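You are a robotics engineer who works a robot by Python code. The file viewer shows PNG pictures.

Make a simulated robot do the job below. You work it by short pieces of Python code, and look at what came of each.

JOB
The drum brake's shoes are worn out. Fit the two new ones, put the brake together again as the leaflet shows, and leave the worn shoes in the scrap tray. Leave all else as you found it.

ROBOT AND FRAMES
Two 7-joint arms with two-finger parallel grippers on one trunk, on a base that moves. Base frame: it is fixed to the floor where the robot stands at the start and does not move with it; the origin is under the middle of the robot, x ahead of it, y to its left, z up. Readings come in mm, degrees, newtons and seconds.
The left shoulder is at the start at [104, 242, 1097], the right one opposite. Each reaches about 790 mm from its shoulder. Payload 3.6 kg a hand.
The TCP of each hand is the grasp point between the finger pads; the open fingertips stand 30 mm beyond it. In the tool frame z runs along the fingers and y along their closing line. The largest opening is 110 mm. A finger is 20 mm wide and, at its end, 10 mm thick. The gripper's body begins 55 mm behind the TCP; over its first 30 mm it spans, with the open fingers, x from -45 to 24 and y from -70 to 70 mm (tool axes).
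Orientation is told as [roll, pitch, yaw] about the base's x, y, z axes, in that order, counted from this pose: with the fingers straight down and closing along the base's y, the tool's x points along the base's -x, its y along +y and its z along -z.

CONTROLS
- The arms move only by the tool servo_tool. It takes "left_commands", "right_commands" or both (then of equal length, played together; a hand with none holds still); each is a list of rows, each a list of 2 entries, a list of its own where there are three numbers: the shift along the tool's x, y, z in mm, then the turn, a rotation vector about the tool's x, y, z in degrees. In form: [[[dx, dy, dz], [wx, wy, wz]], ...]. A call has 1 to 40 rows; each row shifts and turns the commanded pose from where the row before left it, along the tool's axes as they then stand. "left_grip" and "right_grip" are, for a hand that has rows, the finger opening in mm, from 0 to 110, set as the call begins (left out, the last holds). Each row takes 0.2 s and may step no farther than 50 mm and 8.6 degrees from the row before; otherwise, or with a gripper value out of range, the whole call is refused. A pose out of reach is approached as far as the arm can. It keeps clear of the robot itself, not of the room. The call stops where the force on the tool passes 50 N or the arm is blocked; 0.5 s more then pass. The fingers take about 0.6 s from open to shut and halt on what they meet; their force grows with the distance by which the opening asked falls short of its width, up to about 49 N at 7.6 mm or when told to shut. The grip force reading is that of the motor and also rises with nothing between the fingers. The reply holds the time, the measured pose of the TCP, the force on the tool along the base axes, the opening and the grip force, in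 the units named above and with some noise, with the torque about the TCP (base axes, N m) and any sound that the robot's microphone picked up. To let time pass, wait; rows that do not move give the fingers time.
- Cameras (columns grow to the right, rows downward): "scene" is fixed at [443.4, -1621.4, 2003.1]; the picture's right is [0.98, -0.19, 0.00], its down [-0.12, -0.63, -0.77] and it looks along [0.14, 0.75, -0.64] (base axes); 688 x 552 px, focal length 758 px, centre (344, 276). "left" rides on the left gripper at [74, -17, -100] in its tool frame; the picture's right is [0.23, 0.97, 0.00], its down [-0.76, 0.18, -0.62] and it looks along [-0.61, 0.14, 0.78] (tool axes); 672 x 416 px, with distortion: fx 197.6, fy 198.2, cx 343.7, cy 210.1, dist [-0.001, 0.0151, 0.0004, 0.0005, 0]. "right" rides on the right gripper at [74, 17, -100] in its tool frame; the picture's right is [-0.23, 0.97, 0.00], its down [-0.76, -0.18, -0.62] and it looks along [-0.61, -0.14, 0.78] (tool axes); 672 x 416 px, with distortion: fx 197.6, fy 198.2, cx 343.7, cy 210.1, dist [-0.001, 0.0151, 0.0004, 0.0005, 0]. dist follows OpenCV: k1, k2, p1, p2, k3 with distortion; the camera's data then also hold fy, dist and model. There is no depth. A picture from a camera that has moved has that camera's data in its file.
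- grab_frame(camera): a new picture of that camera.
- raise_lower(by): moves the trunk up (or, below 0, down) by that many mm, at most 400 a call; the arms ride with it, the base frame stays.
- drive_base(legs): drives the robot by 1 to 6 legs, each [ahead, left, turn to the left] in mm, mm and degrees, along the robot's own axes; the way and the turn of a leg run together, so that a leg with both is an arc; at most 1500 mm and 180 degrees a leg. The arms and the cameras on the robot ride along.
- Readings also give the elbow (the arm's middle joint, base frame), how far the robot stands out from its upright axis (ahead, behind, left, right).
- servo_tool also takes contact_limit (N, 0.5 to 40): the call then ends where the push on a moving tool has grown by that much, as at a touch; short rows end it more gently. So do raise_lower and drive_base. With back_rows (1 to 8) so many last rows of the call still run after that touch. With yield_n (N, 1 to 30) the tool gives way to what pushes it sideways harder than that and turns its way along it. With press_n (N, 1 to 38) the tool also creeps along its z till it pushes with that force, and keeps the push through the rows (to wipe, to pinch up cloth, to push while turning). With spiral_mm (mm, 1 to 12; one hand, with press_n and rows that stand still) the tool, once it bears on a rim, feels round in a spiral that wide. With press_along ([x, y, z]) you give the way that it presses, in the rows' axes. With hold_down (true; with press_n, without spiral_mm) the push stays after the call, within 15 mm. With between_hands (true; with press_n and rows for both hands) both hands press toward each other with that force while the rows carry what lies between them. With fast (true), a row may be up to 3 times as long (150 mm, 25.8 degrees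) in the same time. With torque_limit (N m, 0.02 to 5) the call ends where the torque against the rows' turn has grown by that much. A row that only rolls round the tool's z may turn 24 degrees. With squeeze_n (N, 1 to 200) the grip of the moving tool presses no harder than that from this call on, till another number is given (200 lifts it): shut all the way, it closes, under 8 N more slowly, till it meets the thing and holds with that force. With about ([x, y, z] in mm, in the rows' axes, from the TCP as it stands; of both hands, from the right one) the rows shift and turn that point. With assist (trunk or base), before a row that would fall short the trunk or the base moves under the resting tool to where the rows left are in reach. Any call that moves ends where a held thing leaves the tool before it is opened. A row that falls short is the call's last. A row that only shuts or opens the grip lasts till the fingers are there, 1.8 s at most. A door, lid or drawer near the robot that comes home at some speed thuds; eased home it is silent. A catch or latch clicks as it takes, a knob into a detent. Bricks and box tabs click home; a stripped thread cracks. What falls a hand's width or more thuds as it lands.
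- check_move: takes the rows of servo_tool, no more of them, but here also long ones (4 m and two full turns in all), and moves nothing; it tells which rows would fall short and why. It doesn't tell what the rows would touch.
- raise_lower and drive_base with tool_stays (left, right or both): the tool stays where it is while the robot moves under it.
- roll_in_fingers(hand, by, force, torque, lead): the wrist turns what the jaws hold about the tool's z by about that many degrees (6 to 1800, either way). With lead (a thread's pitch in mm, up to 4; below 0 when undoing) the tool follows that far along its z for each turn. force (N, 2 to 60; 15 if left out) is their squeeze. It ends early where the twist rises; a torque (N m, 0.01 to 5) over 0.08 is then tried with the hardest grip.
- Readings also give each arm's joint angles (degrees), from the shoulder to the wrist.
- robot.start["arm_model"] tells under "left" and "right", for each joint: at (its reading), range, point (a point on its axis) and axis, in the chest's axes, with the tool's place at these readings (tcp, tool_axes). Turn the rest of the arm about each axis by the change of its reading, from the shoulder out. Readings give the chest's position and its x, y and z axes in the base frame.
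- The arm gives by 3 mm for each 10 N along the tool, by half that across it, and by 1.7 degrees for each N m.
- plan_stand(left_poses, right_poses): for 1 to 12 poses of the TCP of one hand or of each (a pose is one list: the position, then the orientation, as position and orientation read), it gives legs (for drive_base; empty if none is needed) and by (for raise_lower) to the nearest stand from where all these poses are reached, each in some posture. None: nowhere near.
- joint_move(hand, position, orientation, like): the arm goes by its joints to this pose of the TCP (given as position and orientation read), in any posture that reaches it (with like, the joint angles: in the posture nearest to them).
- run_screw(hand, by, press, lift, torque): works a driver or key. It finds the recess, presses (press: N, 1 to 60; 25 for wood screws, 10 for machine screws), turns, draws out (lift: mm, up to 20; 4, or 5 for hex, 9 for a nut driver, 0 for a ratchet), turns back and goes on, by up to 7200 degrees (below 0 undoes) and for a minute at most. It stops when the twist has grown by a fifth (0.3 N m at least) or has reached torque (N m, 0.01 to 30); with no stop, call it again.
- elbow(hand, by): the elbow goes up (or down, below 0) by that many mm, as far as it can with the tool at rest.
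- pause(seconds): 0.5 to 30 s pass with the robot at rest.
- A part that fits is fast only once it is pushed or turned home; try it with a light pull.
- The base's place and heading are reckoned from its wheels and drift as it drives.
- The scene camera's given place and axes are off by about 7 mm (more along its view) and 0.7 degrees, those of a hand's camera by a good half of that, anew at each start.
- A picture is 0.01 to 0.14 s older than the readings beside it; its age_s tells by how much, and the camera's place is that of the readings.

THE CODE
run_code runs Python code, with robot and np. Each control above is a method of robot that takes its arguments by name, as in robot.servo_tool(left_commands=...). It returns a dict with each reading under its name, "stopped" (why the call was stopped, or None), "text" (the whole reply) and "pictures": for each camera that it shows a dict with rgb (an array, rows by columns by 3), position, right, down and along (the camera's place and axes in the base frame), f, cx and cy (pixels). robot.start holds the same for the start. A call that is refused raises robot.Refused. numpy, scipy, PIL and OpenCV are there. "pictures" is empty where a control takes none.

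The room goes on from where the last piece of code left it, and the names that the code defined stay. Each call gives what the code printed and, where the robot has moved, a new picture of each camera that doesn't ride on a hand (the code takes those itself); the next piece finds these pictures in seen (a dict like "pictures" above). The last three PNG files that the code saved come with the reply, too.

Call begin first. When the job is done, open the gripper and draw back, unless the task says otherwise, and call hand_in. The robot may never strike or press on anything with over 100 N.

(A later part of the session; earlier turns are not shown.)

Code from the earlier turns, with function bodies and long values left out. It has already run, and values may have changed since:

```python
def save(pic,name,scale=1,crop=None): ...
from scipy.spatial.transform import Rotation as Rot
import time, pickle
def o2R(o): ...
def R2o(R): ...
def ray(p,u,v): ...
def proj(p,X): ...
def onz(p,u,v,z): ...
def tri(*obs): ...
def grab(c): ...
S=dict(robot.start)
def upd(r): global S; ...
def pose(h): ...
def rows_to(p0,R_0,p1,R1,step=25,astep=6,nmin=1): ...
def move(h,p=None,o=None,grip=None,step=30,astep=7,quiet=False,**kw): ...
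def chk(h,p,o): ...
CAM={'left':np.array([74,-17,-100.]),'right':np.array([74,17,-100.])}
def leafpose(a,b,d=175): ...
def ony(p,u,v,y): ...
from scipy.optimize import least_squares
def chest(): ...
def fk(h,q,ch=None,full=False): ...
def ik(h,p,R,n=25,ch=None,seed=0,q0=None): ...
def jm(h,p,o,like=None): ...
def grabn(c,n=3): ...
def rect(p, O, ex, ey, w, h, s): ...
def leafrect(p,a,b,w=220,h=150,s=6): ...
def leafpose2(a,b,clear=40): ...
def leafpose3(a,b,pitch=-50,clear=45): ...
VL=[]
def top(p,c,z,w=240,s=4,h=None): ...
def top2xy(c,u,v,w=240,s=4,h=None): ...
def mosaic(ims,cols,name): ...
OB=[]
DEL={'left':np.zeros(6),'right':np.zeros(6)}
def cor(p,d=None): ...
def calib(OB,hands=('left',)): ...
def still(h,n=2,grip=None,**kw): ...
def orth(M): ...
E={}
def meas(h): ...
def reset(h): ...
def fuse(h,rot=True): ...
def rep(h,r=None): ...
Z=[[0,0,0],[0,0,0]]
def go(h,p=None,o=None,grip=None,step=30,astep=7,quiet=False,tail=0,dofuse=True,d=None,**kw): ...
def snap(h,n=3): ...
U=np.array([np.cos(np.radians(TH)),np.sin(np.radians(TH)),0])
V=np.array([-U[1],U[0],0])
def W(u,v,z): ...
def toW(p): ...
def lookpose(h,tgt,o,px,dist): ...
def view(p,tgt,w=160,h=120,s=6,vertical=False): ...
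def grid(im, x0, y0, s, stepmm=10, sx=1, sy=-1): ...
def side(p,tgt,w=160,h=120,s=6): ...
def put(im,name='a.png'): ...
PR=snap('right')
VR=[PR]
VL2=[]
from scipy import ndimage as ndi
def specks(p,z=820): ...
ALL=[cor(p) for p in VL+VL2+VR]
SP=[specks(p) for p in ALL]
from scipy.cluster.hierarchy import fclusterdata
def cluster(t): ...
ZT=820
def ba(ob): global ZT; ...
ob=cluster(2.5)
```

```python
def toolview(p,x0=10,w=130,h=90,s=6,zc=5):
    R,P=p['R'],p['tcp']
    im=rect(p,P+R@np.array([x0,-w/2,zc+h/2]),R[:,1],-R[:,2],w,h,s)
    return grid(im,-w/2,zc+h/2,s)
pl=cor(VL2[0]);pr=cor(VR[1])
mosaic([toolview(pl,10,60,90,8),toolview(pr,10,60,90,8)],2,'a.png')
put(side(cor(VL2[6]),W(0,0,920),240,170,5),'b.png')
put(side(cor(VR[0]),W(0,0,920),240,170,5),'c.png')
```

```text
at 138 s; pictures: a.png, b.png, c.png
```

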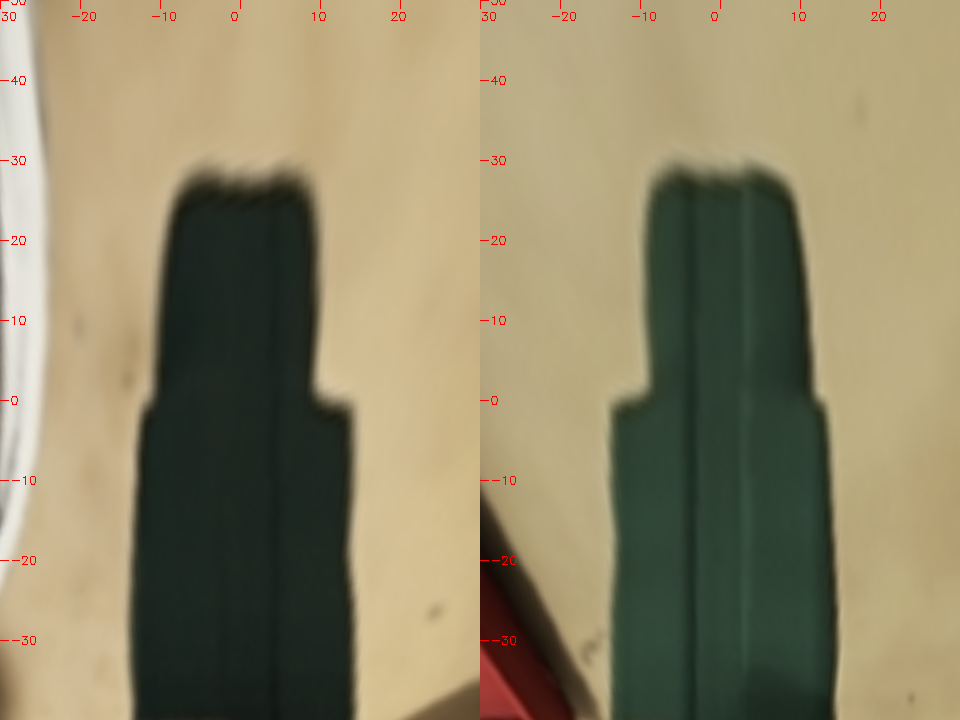

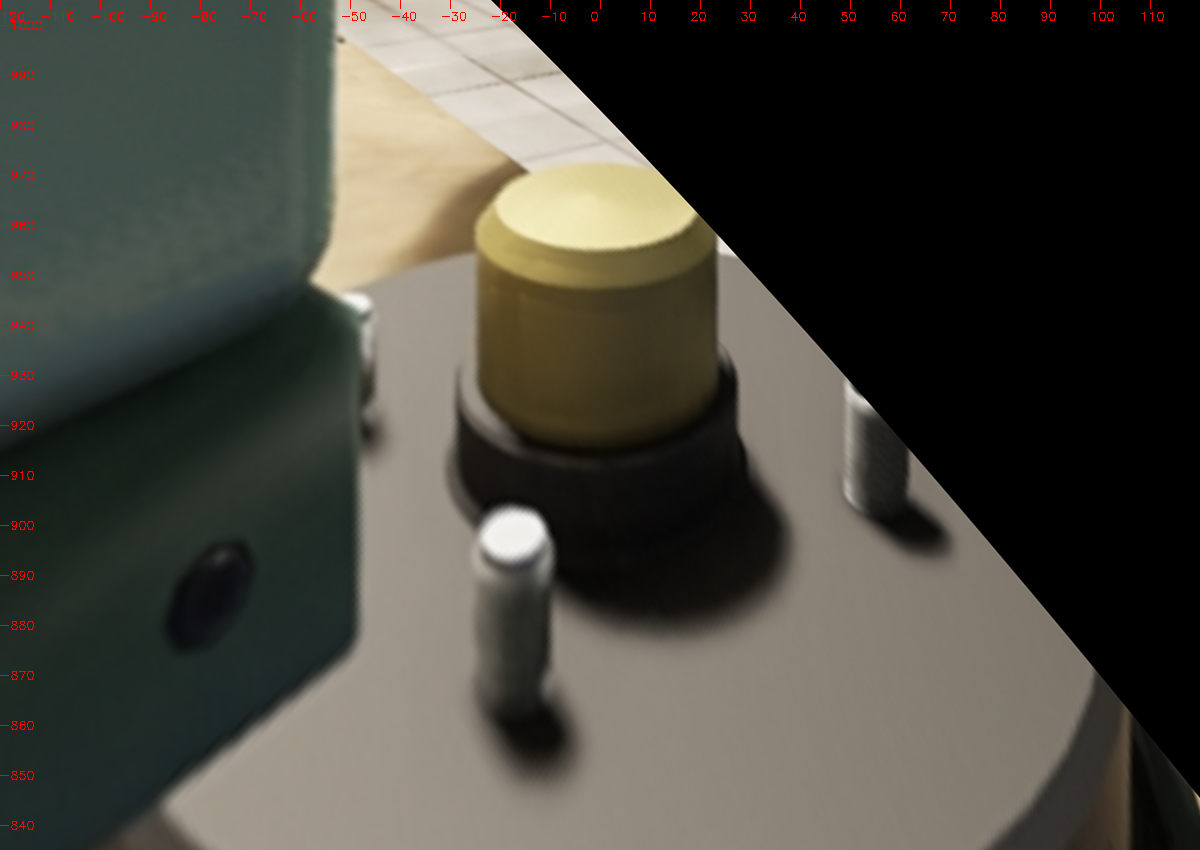

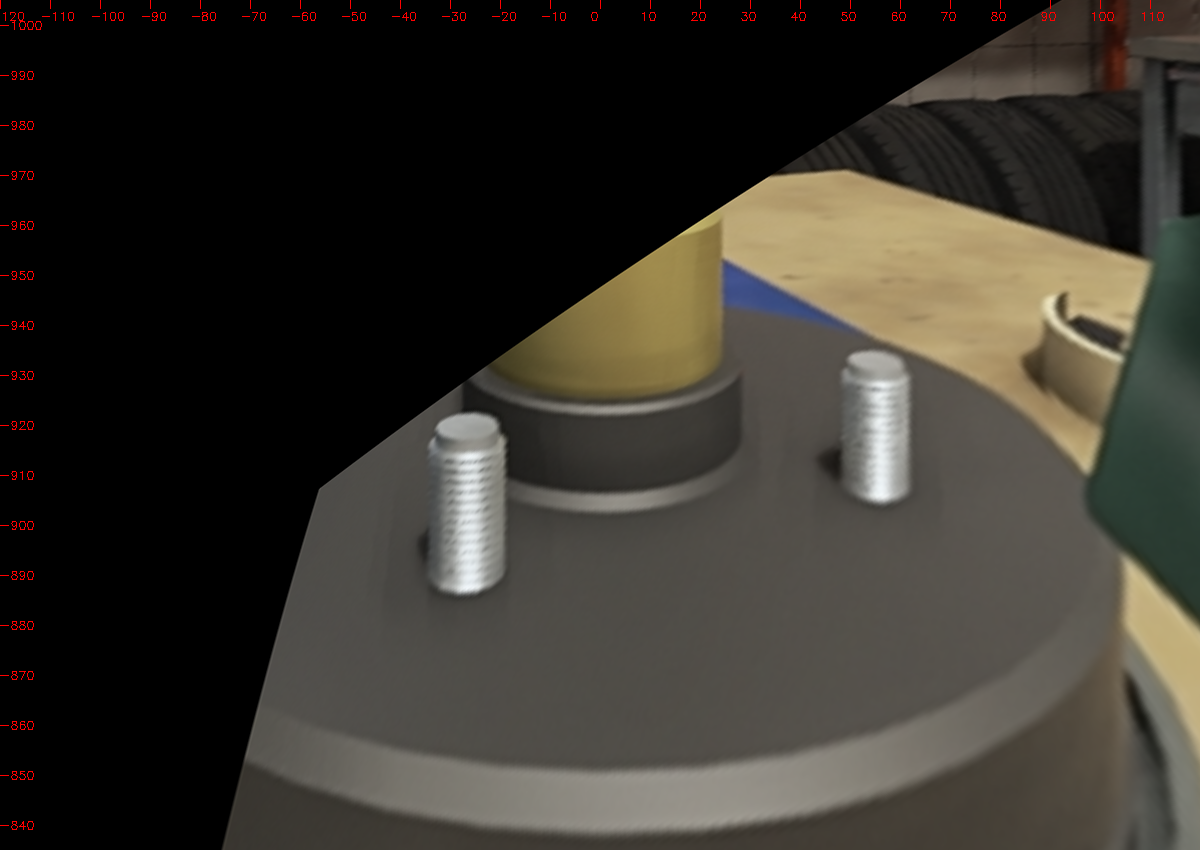

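```python
C=np.array([588.2,-158.8])
def topW(p,u,v,z,w=240,h=None,s=4,g=10):
    h=h or w
    im=rect(p,W(u+h/2,v+w/2,z),-V,-U,w,h,s)
    return grid(im,v+w/2,u+h/2,s,g,sx=-1,sy=-1) if g else im
go('left',W(40,310,1050),-78+90,tail=1,grip=110)
PM=snap('left');put(topW(PM,50,310,822,420,420,2.6,20))
go('left',W(10,250,920),-78,tail=1)
PM2=snap('left');put(topW(PM2,0,260,827,160,160,6,10),'b.png')
```

```text
left est [ 563.24  153.54 1050.58] rd [ 564.7  155.5 1050.9] [-0.2  0.1 11.7] F [-0.7 -0.2 -0.2] T [0.01, 0.04, -0.01] gap 110.0 gf 0.2 stop: None
  !track off [ 0.1  -1.2  -2.24] [-0.18 -0.05  0.19]
left est [546.1   86.61 917.76] rd [546.2  86.1 918.4] [  0.2  -0.1 -78.2] F [-0.5 -0.1  0.1] T [-0.02, -0.01, 0.0] gap 110.0 gf 0.0 stop: None
at 143 s; pictures: scene, a.png, b.png
```

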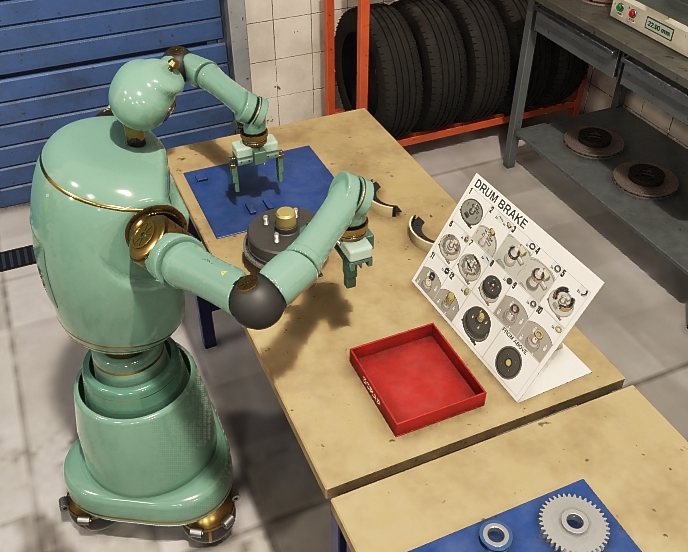

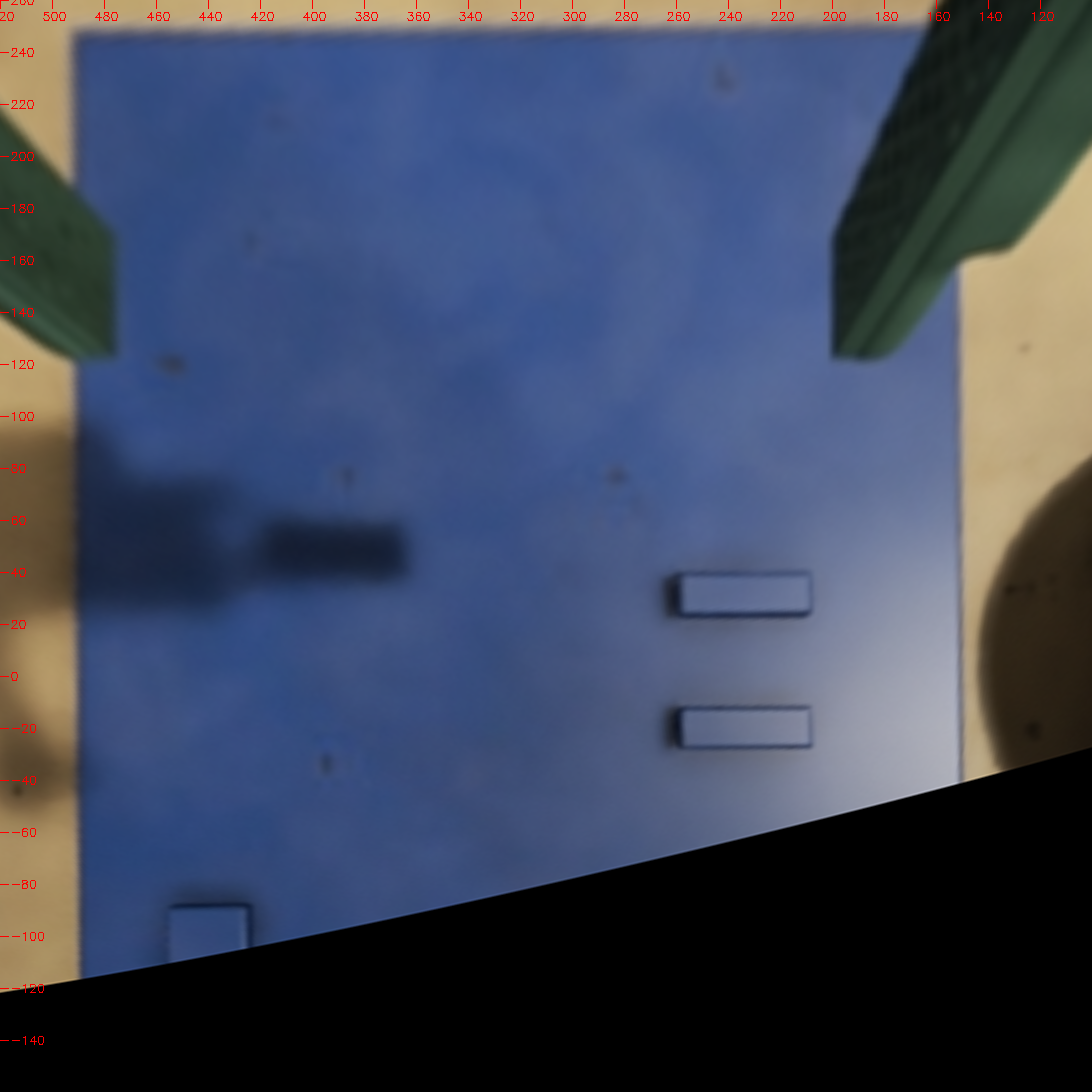

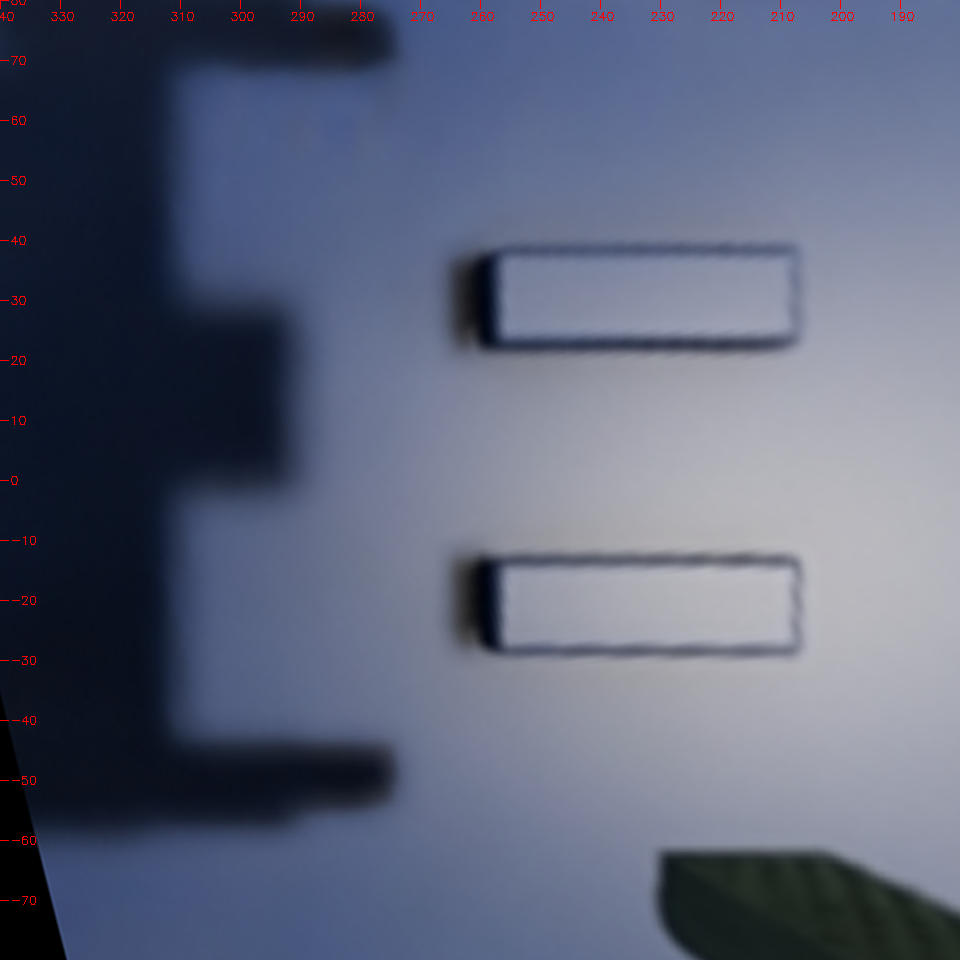

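```python
OBSR=o2R([30,0,12]);OBSC=W(-85,-215,1005);OBSP=OBSC-OBSR@CAM['right'];print(toW(OBSP),toW(OBSP+OBSR@[0,70,-55]),toW(OBSP+OBSR@[0,14,30]))
go('right',OBSP+[0,0,60]-V*40,OBSR,quiet=True);go('right',OBSP,OBSR,tail=1)
def settle(h,n=2):
    for i in range(n):
        go(h,d=[0,0,2],tail=1,quiet=True);go(h,d=[0,0,-2],tail=1,quiet=True)
settle('right')
go('left',W(0,200,1040),-78,grip=70,quiet=True)
go('left',W(0,0,1020),-78,tail=1);settle('left');go('left',W(0,0,1005),-78,tail=1)
def look(z=940,w=200,h=150,s=5,u=0,v=0,name='a.png'):
    global PR
    PR=snap('right');put(side(PR,W(u,v,z),w,h,s),name)
look(950)
PL=snap('left');put(topW(PL,0,0,964.5,120,120,7),'b.png')
```

```text
[ -11.   -179.72  909.9 ] [ -11.   -146.6   992.53] [ -11.   -152.6   890.92]
right est [ 614.17 -336.26  910.05] rd [ 612.7 -335.   909.7] [29.9  0.1 11.8] F [-0.1 -0.8 -0.2] T [0.03, 0.0, 0.03] gap 0.1 gf 37.5 stop: None
  !track off [-0.95 -1.    4.18] [-0.14 -0.1  -0.03]
  !track off [ 1.04  2.77 -4.72] [-0.11 -0.1  -0.03]
left est [ 589.24 -156.03 1015.28] rd [ 589.9 -156.6 1015.7] [  0.1  -0.1 -77.9] F [-0.5  0.7  1. ] T [0.0, 0.01, -0.01] gap 70.1 gf 0.1 stop: None
left est [ 588.26 -158.73 1005.21] rd [ 589.1 -158.5 1005.9] [ -0.3   0.2 -78.1] F [ 0.3 -0.4  0.1] T [0.01, 0.01, -0.01] gap 70.1 gf 0.1 stop: None
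at 155 s; pictures: scene, a.png, b.png
```

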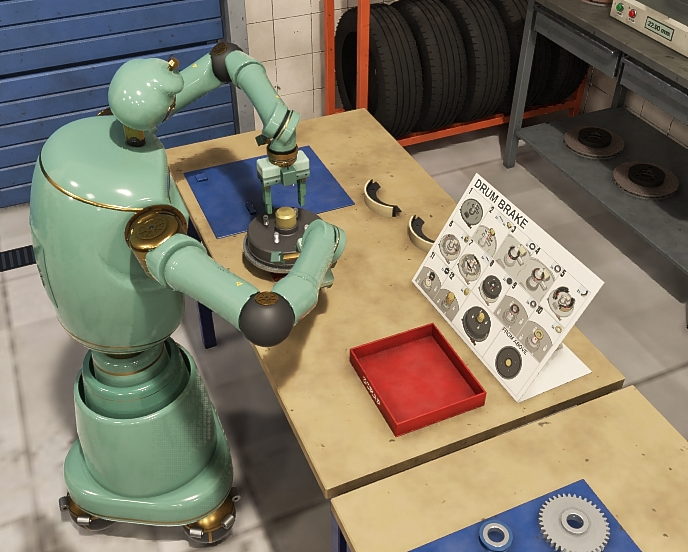

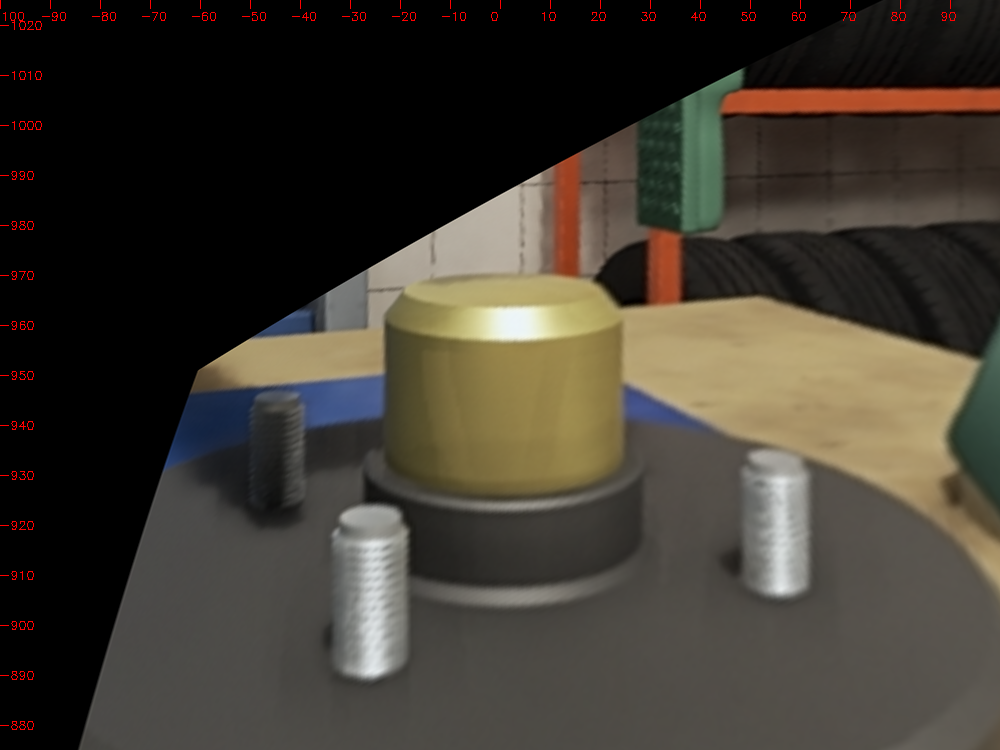

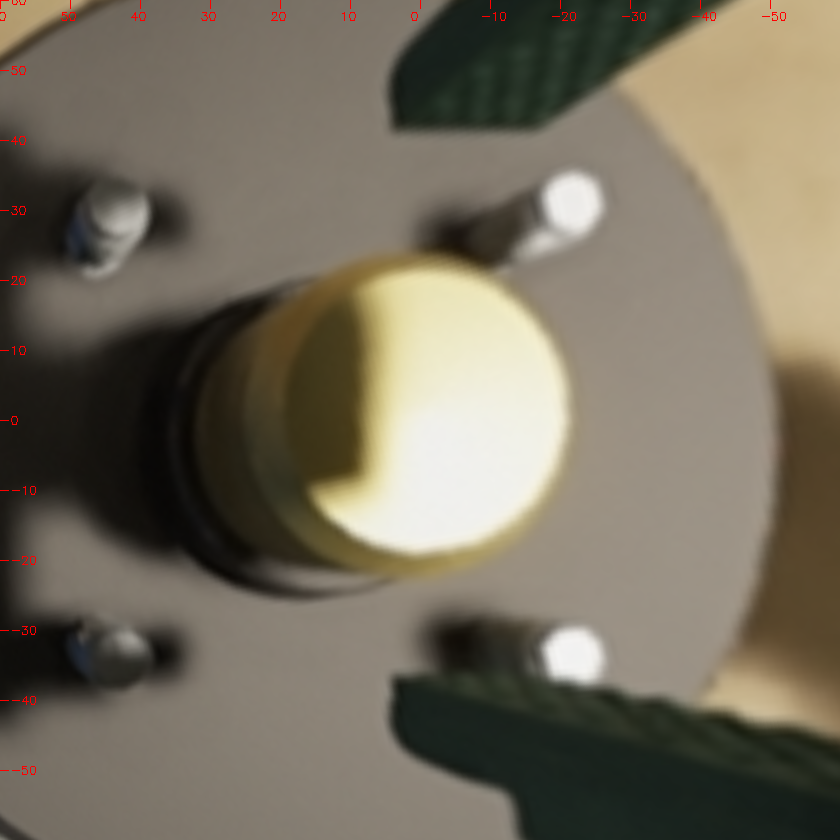

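```python
_go=go
def go(h,p=None,o=None,tail=2,**kw): return _go(h,p,o,tail=tail,**kw)
def grip(h,g,n=None,rows=6,quiet=False):
    kw={} if n is None else {'squeeze_n':n}
    r=upd(robot.servo_tool(**{h+'_commands':[Z]*rows,h+'_grip':float(g)},**kw))
    if not quiet: rep(h)
    return r
def force(h,t=1.0):
    r=upd(robot.pause(seconds=t));F=np.array(r[h+'_ft_force']);T=np.array(r[h+'_torque'])
    print('  F(u,v,z)',np.array([F@U,F@V,F[2]]),'T',np.array([T@U,T@V,T[2]]),'W',toW(r[h+'_position']),'gap',r[h+'_finger_gap']);return np.array([F@U,F@V,F[2]])
go('left',W(0.5,-0.3,966),step=8,contact_limit=8)
force('left')
grip('left',0,25);force('left')
go('left',d=[0,0,6],step=1.5,contact_limit=15,dofuse=False);force('left')
look(950)
```

```text
left est [ 588.54 -159.14  966.2 ] rd [ 588.4 -160.5  967.3] [ -0.3   0.2 -78.1] F [ 0.   1.1 -0.7] T [-0.01, 0.0, 0.04] gap 70.1 gf 0.0 stop: None
  F(u,v,z) [-0.02 -0.1   0.9 ] T [-0.01 -0.02  0.02] W [  1.51  -1.55 967.3 ] gap 70.1
left est [ 588.54 -159.14  966.2 ] rd [ 589.9 -159.9  967.8] [ -0.1   0.  -78. ] F [ 1.9 -1.2  1.4] T [-0.01, -0.05, 0.0] gap 47.0 gf 23.3 stop: None
  F(u,v,z) [ 1.24 -0.88  1.9 ] T [ 0.01 -0.1   0.03] W [  1.34  -1.41 967.8 ] gap 47.0
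left est [ 588.54 -159.14  972.2 ] rd [ 589.5 -159.3  973.7] [ -0.2   0.  -78. ] F [-0.1 -1.1  0.2] T [0.04, -0.02, -0.01] gap 47.0 gf 22.8 stop: None
   | heard: pop
  F(u,v,z) [ 0.1  -0.02 -0.8 ] T [-0.   -0.02  0.  ] W [  0.78  -0.68 973.4 ] gap 47.0
at 164 s; pictures: scene, a.png
```

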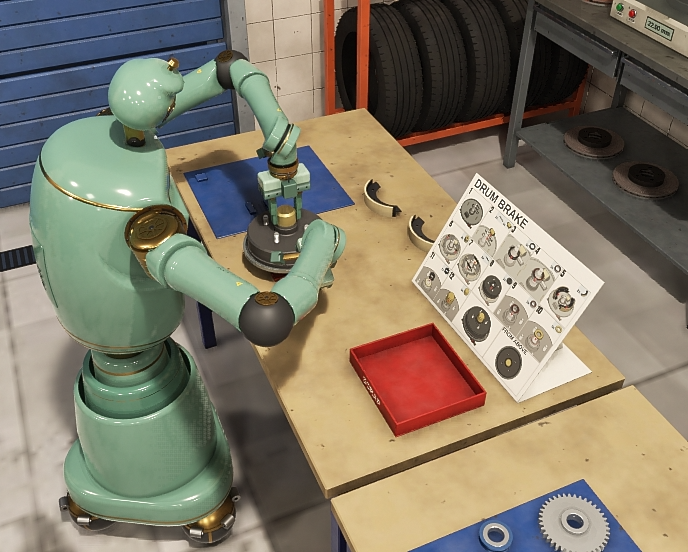

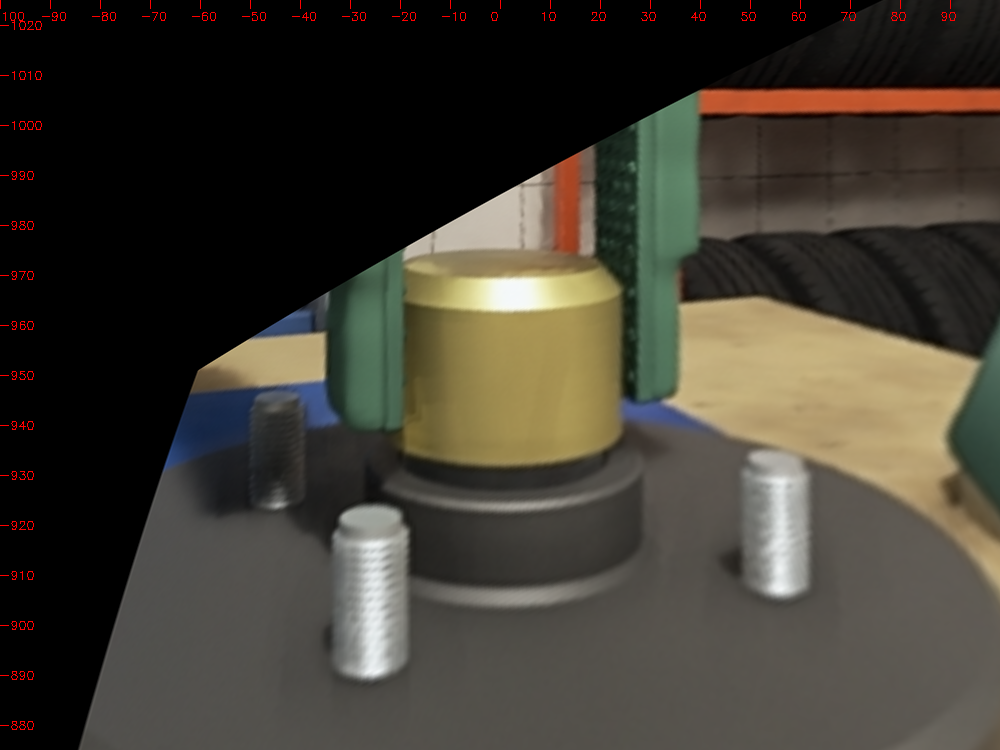

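```python
REC={'cap':dict(at=(0.5,-0.3,966.2),yaw=-78)}
go('left',W(0.5,-0.3,1010),step=4,contact_limit=8)
look(950)
go('left',W(0.5,-0.3,1030),quiet=True)
go('left',W(205,200,1000),quiet=True)
go('left',W(205,200,875))
r=go('left',W(205,200,853),step=1.5,contact_limit=3);force('left')
```

```text
left est [ 588.79 -159.23 1010.01] rd [ 589.7 -160.1 1010.3] [ -0.2   0.  -78. ] F [ 0.6 -0.6 -0.1] T [-0.03, 0.0, 0.01] gap 47.0 gf 22.8 stop: None
left est [746.82  79.8  876.09] rd [746.9  80.  877.5] [ -0.2   0.  -78. ] F [-0.9  0.4 -1. ] T [-0.03, 0.03, 0.0] gap 47.0 gf 24.0 stop: None
left est [746.89  80.41 859.51] rd [747.8  80.6 860.3] [ -0.2   0.  -78. ] F [-0.5  0.4  0. ] T [0.01, 0.02, -0.02] gap 47.0 gf 23.2 stop: stopped in row 14 (left hand): the force on the tool changed by as much as was asked; the commanded pose now lies on the row's line, as far along as the tool got
   | stopped in row 14 (left hand): the force on the tool changed by as much as was asked; the commanded pose now lies on the row's line, as far along as the tool got
  F(u,v,z) [ 0.53  0.09 -0.6 ] T [-0.02 -0.02 -0.03] W [205.96 200.87 860.2 ] gap 47.0
at 176 s; pictures: scene, a.png
```

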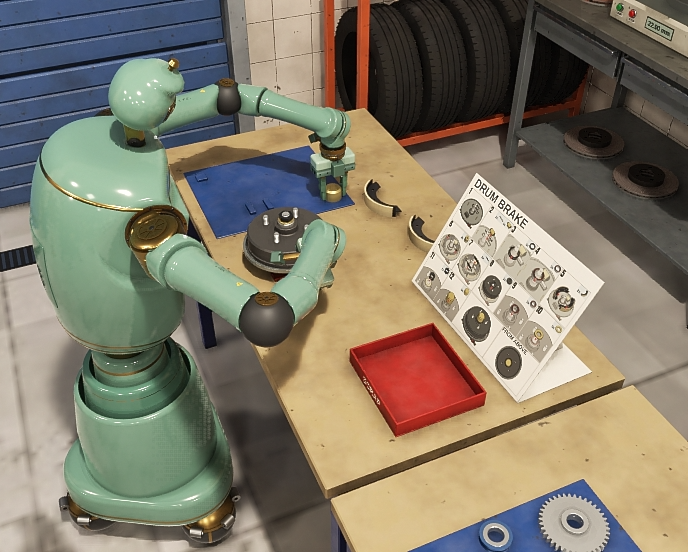

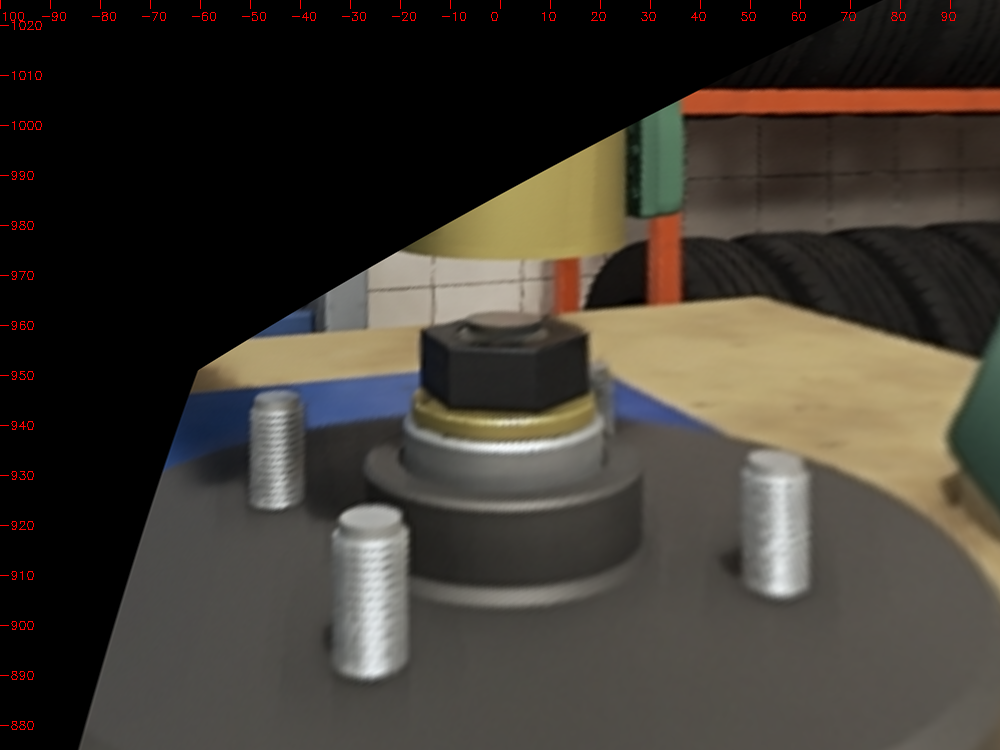

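```python
def rep(h,r=None):
    F=np.array(S[h+'_ft_force'])
    print(h,'est',toW(E[h]['p']),'rd',toW(S[h+'_position']),np.array(S[h+'_orientation']),'F',np.array([F@U,F@V,F[2]]),'gap',S[h+'_finger_gap'],'gf',S[h+'_grasp_force'])
    extra=[l for l in S['text'].split('\n') if not l.startswith(('t:','left_','right_','left joints','right joints','trunk travel','robot x','stands out','chest '))]
    if extra: print('   |',' / '.join(extra))
def go(h,p=None,o=None,grip=None,step=30,astep=7,quiet=False,tail=2,dofuse=True,d=None,**kw):
    e=E[h];p0,R_0=e['p'],e['R']
    p1=p0.copy() if p is None else np.array(p,float)
    if d is not None:p1=p1+np.array(d,float)
    R1=R_0 if o is None else (o2R([0,0,o]) if np.ndim(o)==0 else np.array(o) if np.ndim(o)==2 else o2R(o))
    rows=rows_to(p0,R_0,p1,R1,step,astep)+[Z]*tail
    ang=np.degrees(Rot.from_matrix(R_0.T@R1).magnitude());dist=np.linalg.norm(p1-p0)
    while rows:
        k=40 if len(rows)>43 or len(rows)<=40 else 30
        a={h+'_commands':rows[:k]};rows=rows[k:]
        if grip is not None:a[h+'_grip']=float(grip)
        r=upd(robot.servo_tool(**a,**kw))
        if r['stopped']:break
    if r['stopped'] and "row's line" in r['stopped'] and ang<1 and dist>0 and 'press_n' not in kw and 'yield_n' not in kw:
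        P,R,_=meas(h);dn=(p1-p0)/dist;e['p']=p0+dn*((P-p0)@dn);e['vp']+=0.05
    elif r['stopped'] or 'press_n' in kw or 'yield_n' in kw: reset(h)
    else:
        e['p'],e['R']=p1,R1;e['vp']+=(0.003*dist)**2+0.002;e['vR']+=(0.002*ang)**2+1e-4
        if dofuse and dist>0.9: fuse(h,ang>2)
    if not quiet or r['stopped']: rep(h)
    return r
REC['cap']['mat']=(205,200,859.7)
grip('left',72,rows=4)
go('left',d=[0,0,60],step=15,quiet=True)
REC['cap']['pic']=snap('left')
go('left',W(150,150,1010),quiet=True)
go('left',W(0,0,1010),-78,grip=50);settle('left')
PL=snap('left');put(topW(PL,0,0,958,80,80,10),'b.png')
look(945,100,70,10)
```

```text
left est [204.96 200.99 859.51] rd [206.14 201.24 860.  ] [ -0.2   0.  -78. ] F [-0.79 -0.34 -0.9 ] gap 71.8 gf 0.0
  !track off [-0.2  -3.13  1.64] [-0.01  0.03  0.02]
  !track off [ 1.35  1.57 -2.87] [-0.09  0.21 -0.18]
left est [   1.65    1.26 1007.13] rd [   2.64    1.38 1007.3 ] [  0.1   0.2 -77.8] F [-0.06 -0.29  0.4 ] gap 50.1 gf 0.1
at 184 s; pictures: scene, b.png, a.png
```

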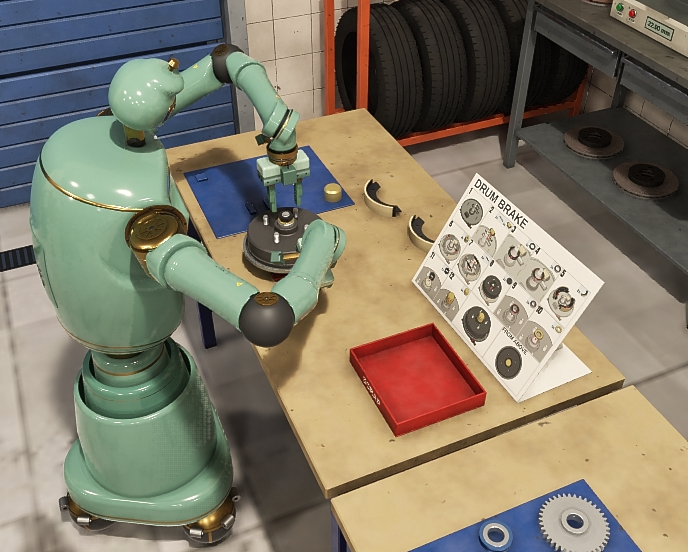

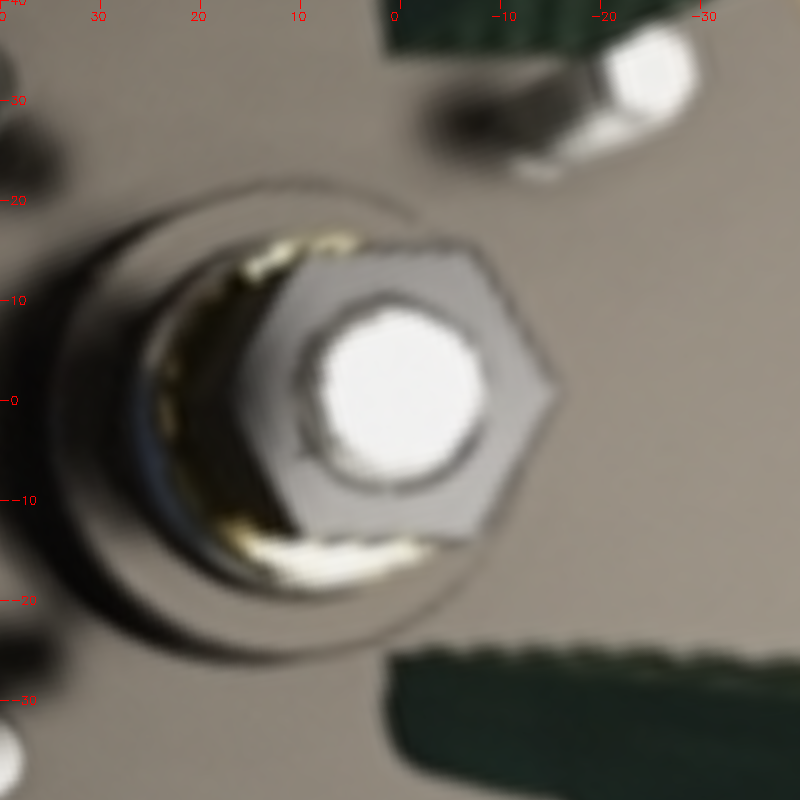

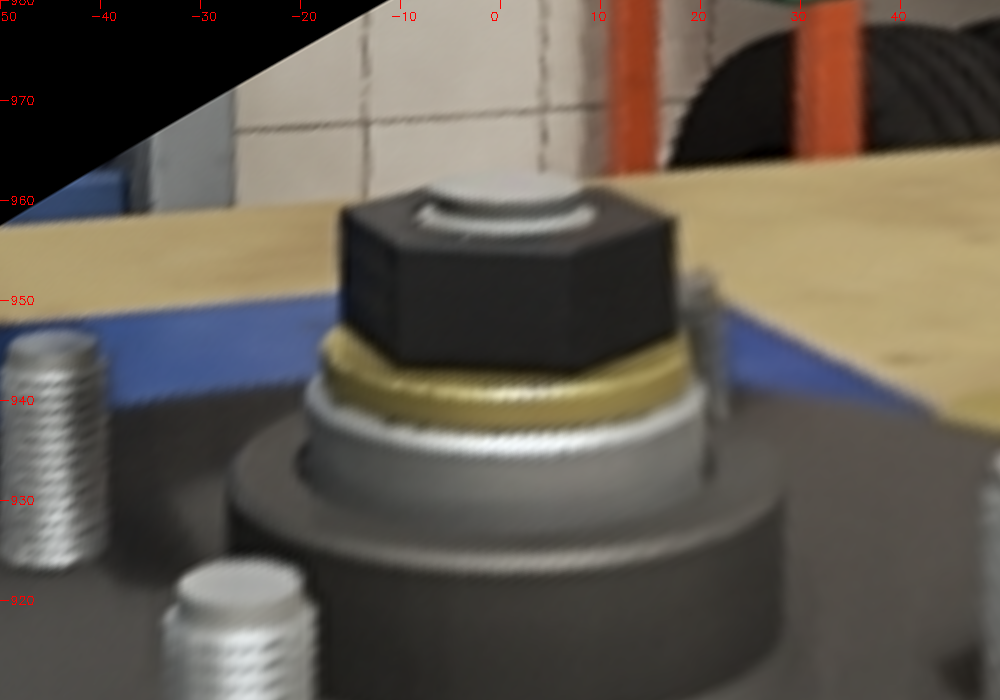

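```python
go('left',W(0.7,0,990),-78,grip=42,step=8)
go('left',W(0.7,0,977),step=3,contact_limit=5)
force('left')
grip('left',0,20);force('left')
look(945,100,70,10,name='a.png')
go('left',d=[0,0,3],step=0.5,contact_limit=6,dofuse=False);force('left')
look(945,100,70,10,name='b.png')
```

```text
left est [  0.62   0.22 990.19] rd [  0.82   0.95 990.6 ] [ -0.2  -0.3 -77.9] F [-0.85  0.79  0.1 ] gap 41.8 gf 0.0
left est [  0.81   0.27 977.28] rd [  1.74   1.47 978.4 ] [ -0.2  -0.3 -77.9] F [-0.15  0.24 -0.4 ] gap 41.8 gf 0.1
  F(u,v,z) [ 1.1  -0.13  1.2 ] T [ 0.01 -0.01 -0.02] W [  1.74   1.47 978.5 ] gap 41.8
left est [  0.81   0.27 977.28] rd [  0.47   1.23 977.4 ] [ -0.3  -0.3 -77.9] F [-2.16  1.38  2.  ] gap 33.8 gf 18.5
  F(u,v,z) [-1.89  0.71  1.3 ] T [-0.   -0.02 -0.02] W [  0.47   1.23 977.4 ] gap 33.8
left est [  0.81   0.27 980.28] rd [  0.47   1.23 977.4 ] [ -0.4  -0.2 -77.8] F [-3.1  -0.16 -2.3 ] gap 33.8 gf 17.8
  F(u,v,z) [-2.15  0.97 -1.5 ] T [ 0.01 -0.   -0.01] W [  0.47   1.23 977.4 ] gap 33.8
at 193 s; pictures: scene, a.png, b.png
```

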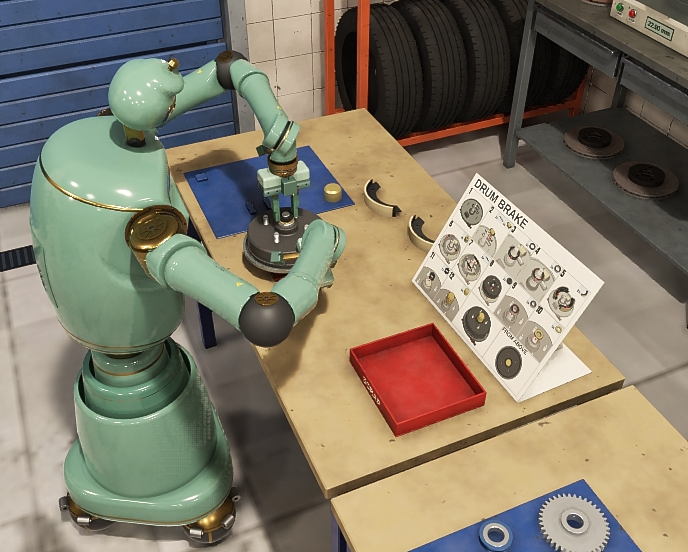

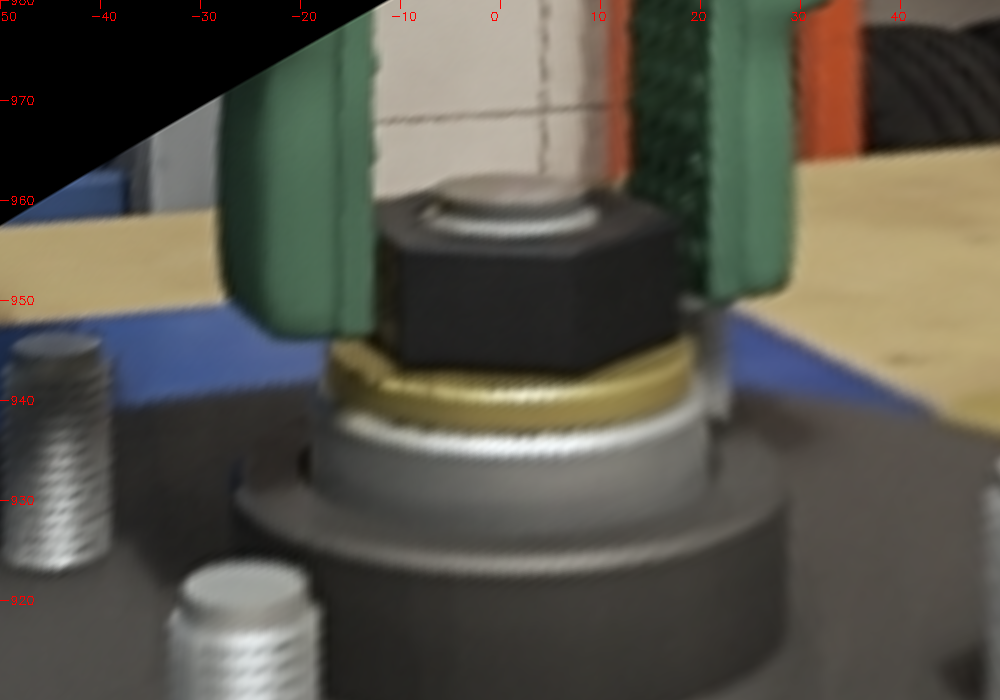

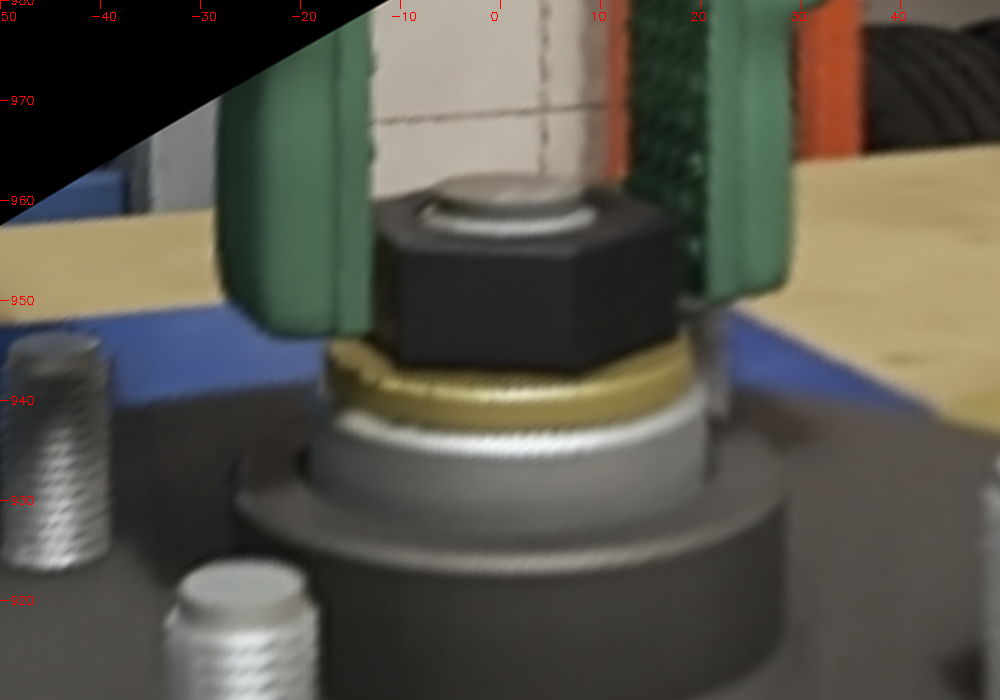

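```python
for i in range(3):
    r=go('left',d=[0,0,1.2],step=0.6,contact_limit=8,dofuse=False);F=force('left')
    if r['stopped'] or F[2]<-8:break
look(945,100,70,10,name='b.png')
PL=snap('left');put(topW(PL,0,0,958,80,80,10),'a.png')
```

```text
left est [  0.81   0.27 981.48] rd [  0.64   1.09 977.5 ] [ -0.6   0.  -77.9] F [-2.43  3.48 -6.7 ] gap 33.8 gf 18.2
  F(u,v,z) [-3.79  4.28 -7.  ] T [0.09 0.06 0.01] W [  0.64   1.09 977.5 ] gap 33.8
left est [  0.81   0.27 982.68] rd [  0.99   0.81 979.1 ] [ -0.6  -0.1 -78. ] F [-4.36  1.13 -7.  ] gap 33.8 gf 18.2
  F(u,v,z) [-3.63  1.18 -7.5 ] T [0.02 0.08 0.01] W [  0.99   0.81 979.2 ] gap 33.8
left est [  0.81   0.27 983.88] rd [  0.58   0.8  980.5 ] [ -0.8  -0.1 -77.9] F [-4.32  0.82 -8.6 ] gap 33.8 gf 18.2
  F(u,v,z) [-4.03  1.26 -7.7 ] T [ 0.02  0.09 -0.04] W [  0.58   0.8  980.5 ] gap 33.8
at 200 s; pictures: scene, b.png, a.png
```

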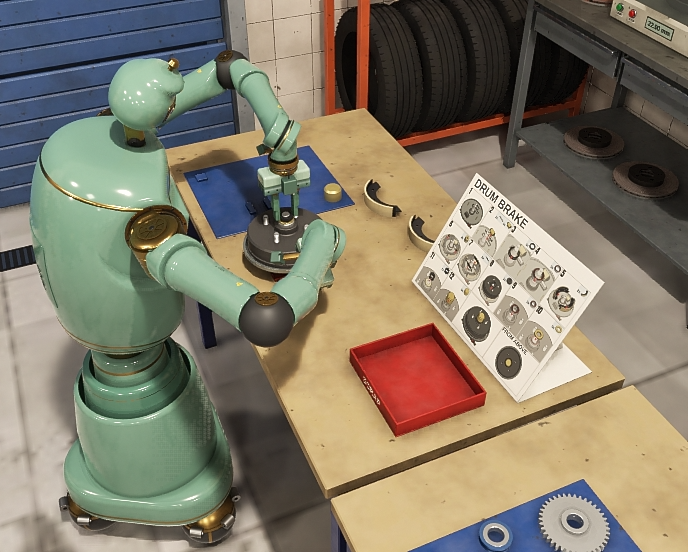

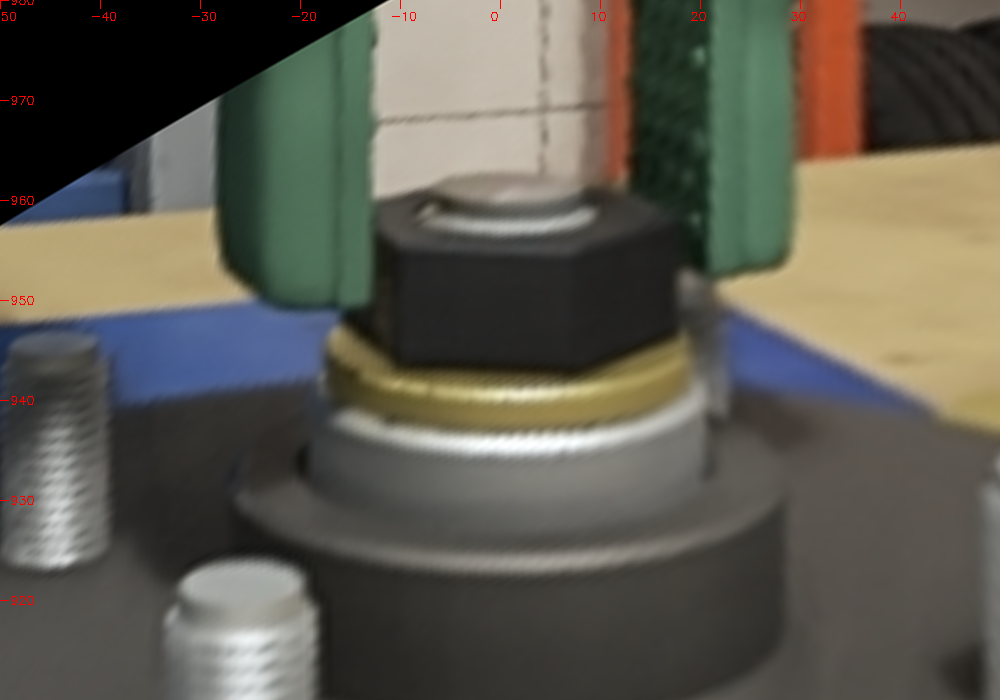

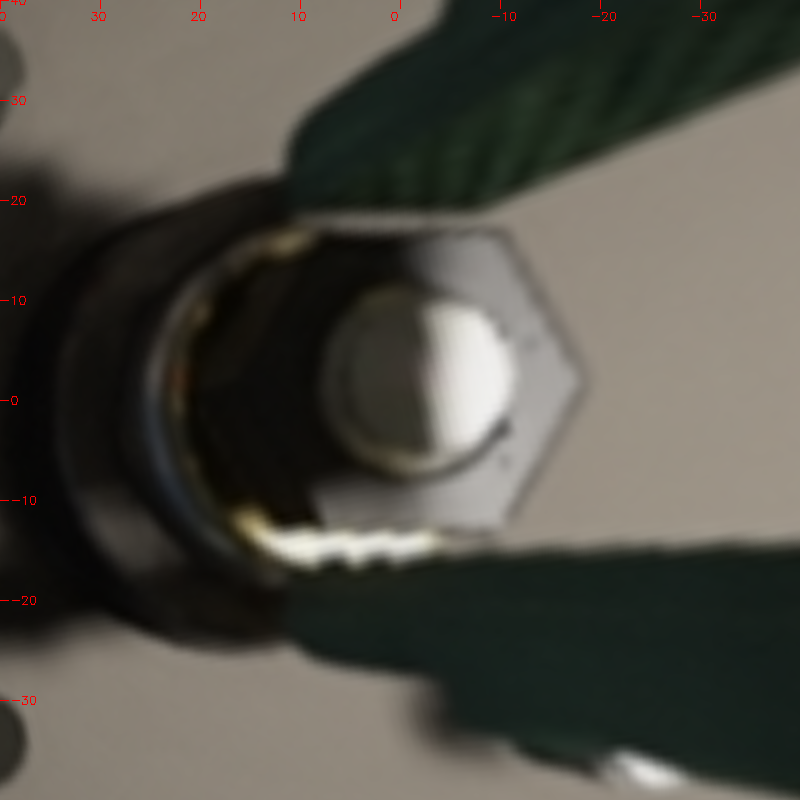

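```python
grip('left',44,rows=3);
go('left',W(0.5,0,985),-78,step=4);settle('left',1)
go('left',W(0.5,0,977.3),step=3,contact_limit=5)
grip('left',0,30);force('left')
PN0=snap('right')
for i in range(3):
    r=go('left',o=-78+20*(i+1),astep=4,torque_limit=0.8,dofuse=False);force('left',0.5)
    if r['stopped']:break
look(945,100,70,10,name='b.png')
PL=snap('left');put(topW(PL,0,0,958,80,80,10),'a.png')
```

```text
left est [  0.81   0.27 983.88] rd [  0.72   0.97 980.2 ] [ -0.8  -0.1 -77.9] F [0.35 1.15 0.1 ] gap 43.8 gf 0.1
left est [  0.62   0.01 985.  ] rd [  1.63   0.47 984.7 ] [ -0.2  -0.2 -77.9] F [ 0.24  0.15 -0.3 ] gap 43.8 gf 0.0
left est [  0.48  -0.01 977.31] rd [  1.45   0.1  978.4 ] [ -0.2  -0.2 -77.9] F [ 0.31 -0.47  0.  ] gap 43.8 gf 0.1
left est [  0.48  -0.01 977.31] rd [  1.25   1.57 978.  ] [ -0.3  -0.2 -78. ] F [ 0.81 -0.99  1.5 ] gap 33.5 gf 27.6
  F(u,v,z) [ 1.43 -0.51  1.7 ] T [-0.03 -0.03  0.01] W [  1.25   1.57 978.  ] gap 33.5
left est [  0.48  -0.01 977.31] rd [  1.66   1.08 977.5 ] [ -0.1  -0.2 -57.5] F [ 2.24 -0.99  1.6 ] gap 31.4 gf 29.1
  F(u,v,z) [ 1.85 -0.9   1.8 ] T [-0.04 -0.04  0.26] W [  1.66   1.08 977.5 ] gap 31.4
left est [  0.48  -0.01 977.31] rd [  2.4    0.72 978.  ] [ -0.1   0.  -38.6] F [2.55 1.91 1.8 ] gap 29.2 gf 28.2
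  F(u,v,z) [2.71 1.67 1.6 ] T [-0.02 -0.04 -0.33] W [  2.4    0.72 978.  ] gap 29.2
left est [  0.48  -0.01 977.31] rd [  2.78   1.05 978.1 ] [ -0.1   0.  -17.9] F [1.92 2.76 0.9 ] gap 29.2 gf 27.4
  F(u,v,z) [2.2  2.19 0.9 ] T [ 0.01  0.01 -0.03] W [  2.78   1.05 978.1 ] gap 29.2
at 214 s; pictures: scene, b.png, a.png
```

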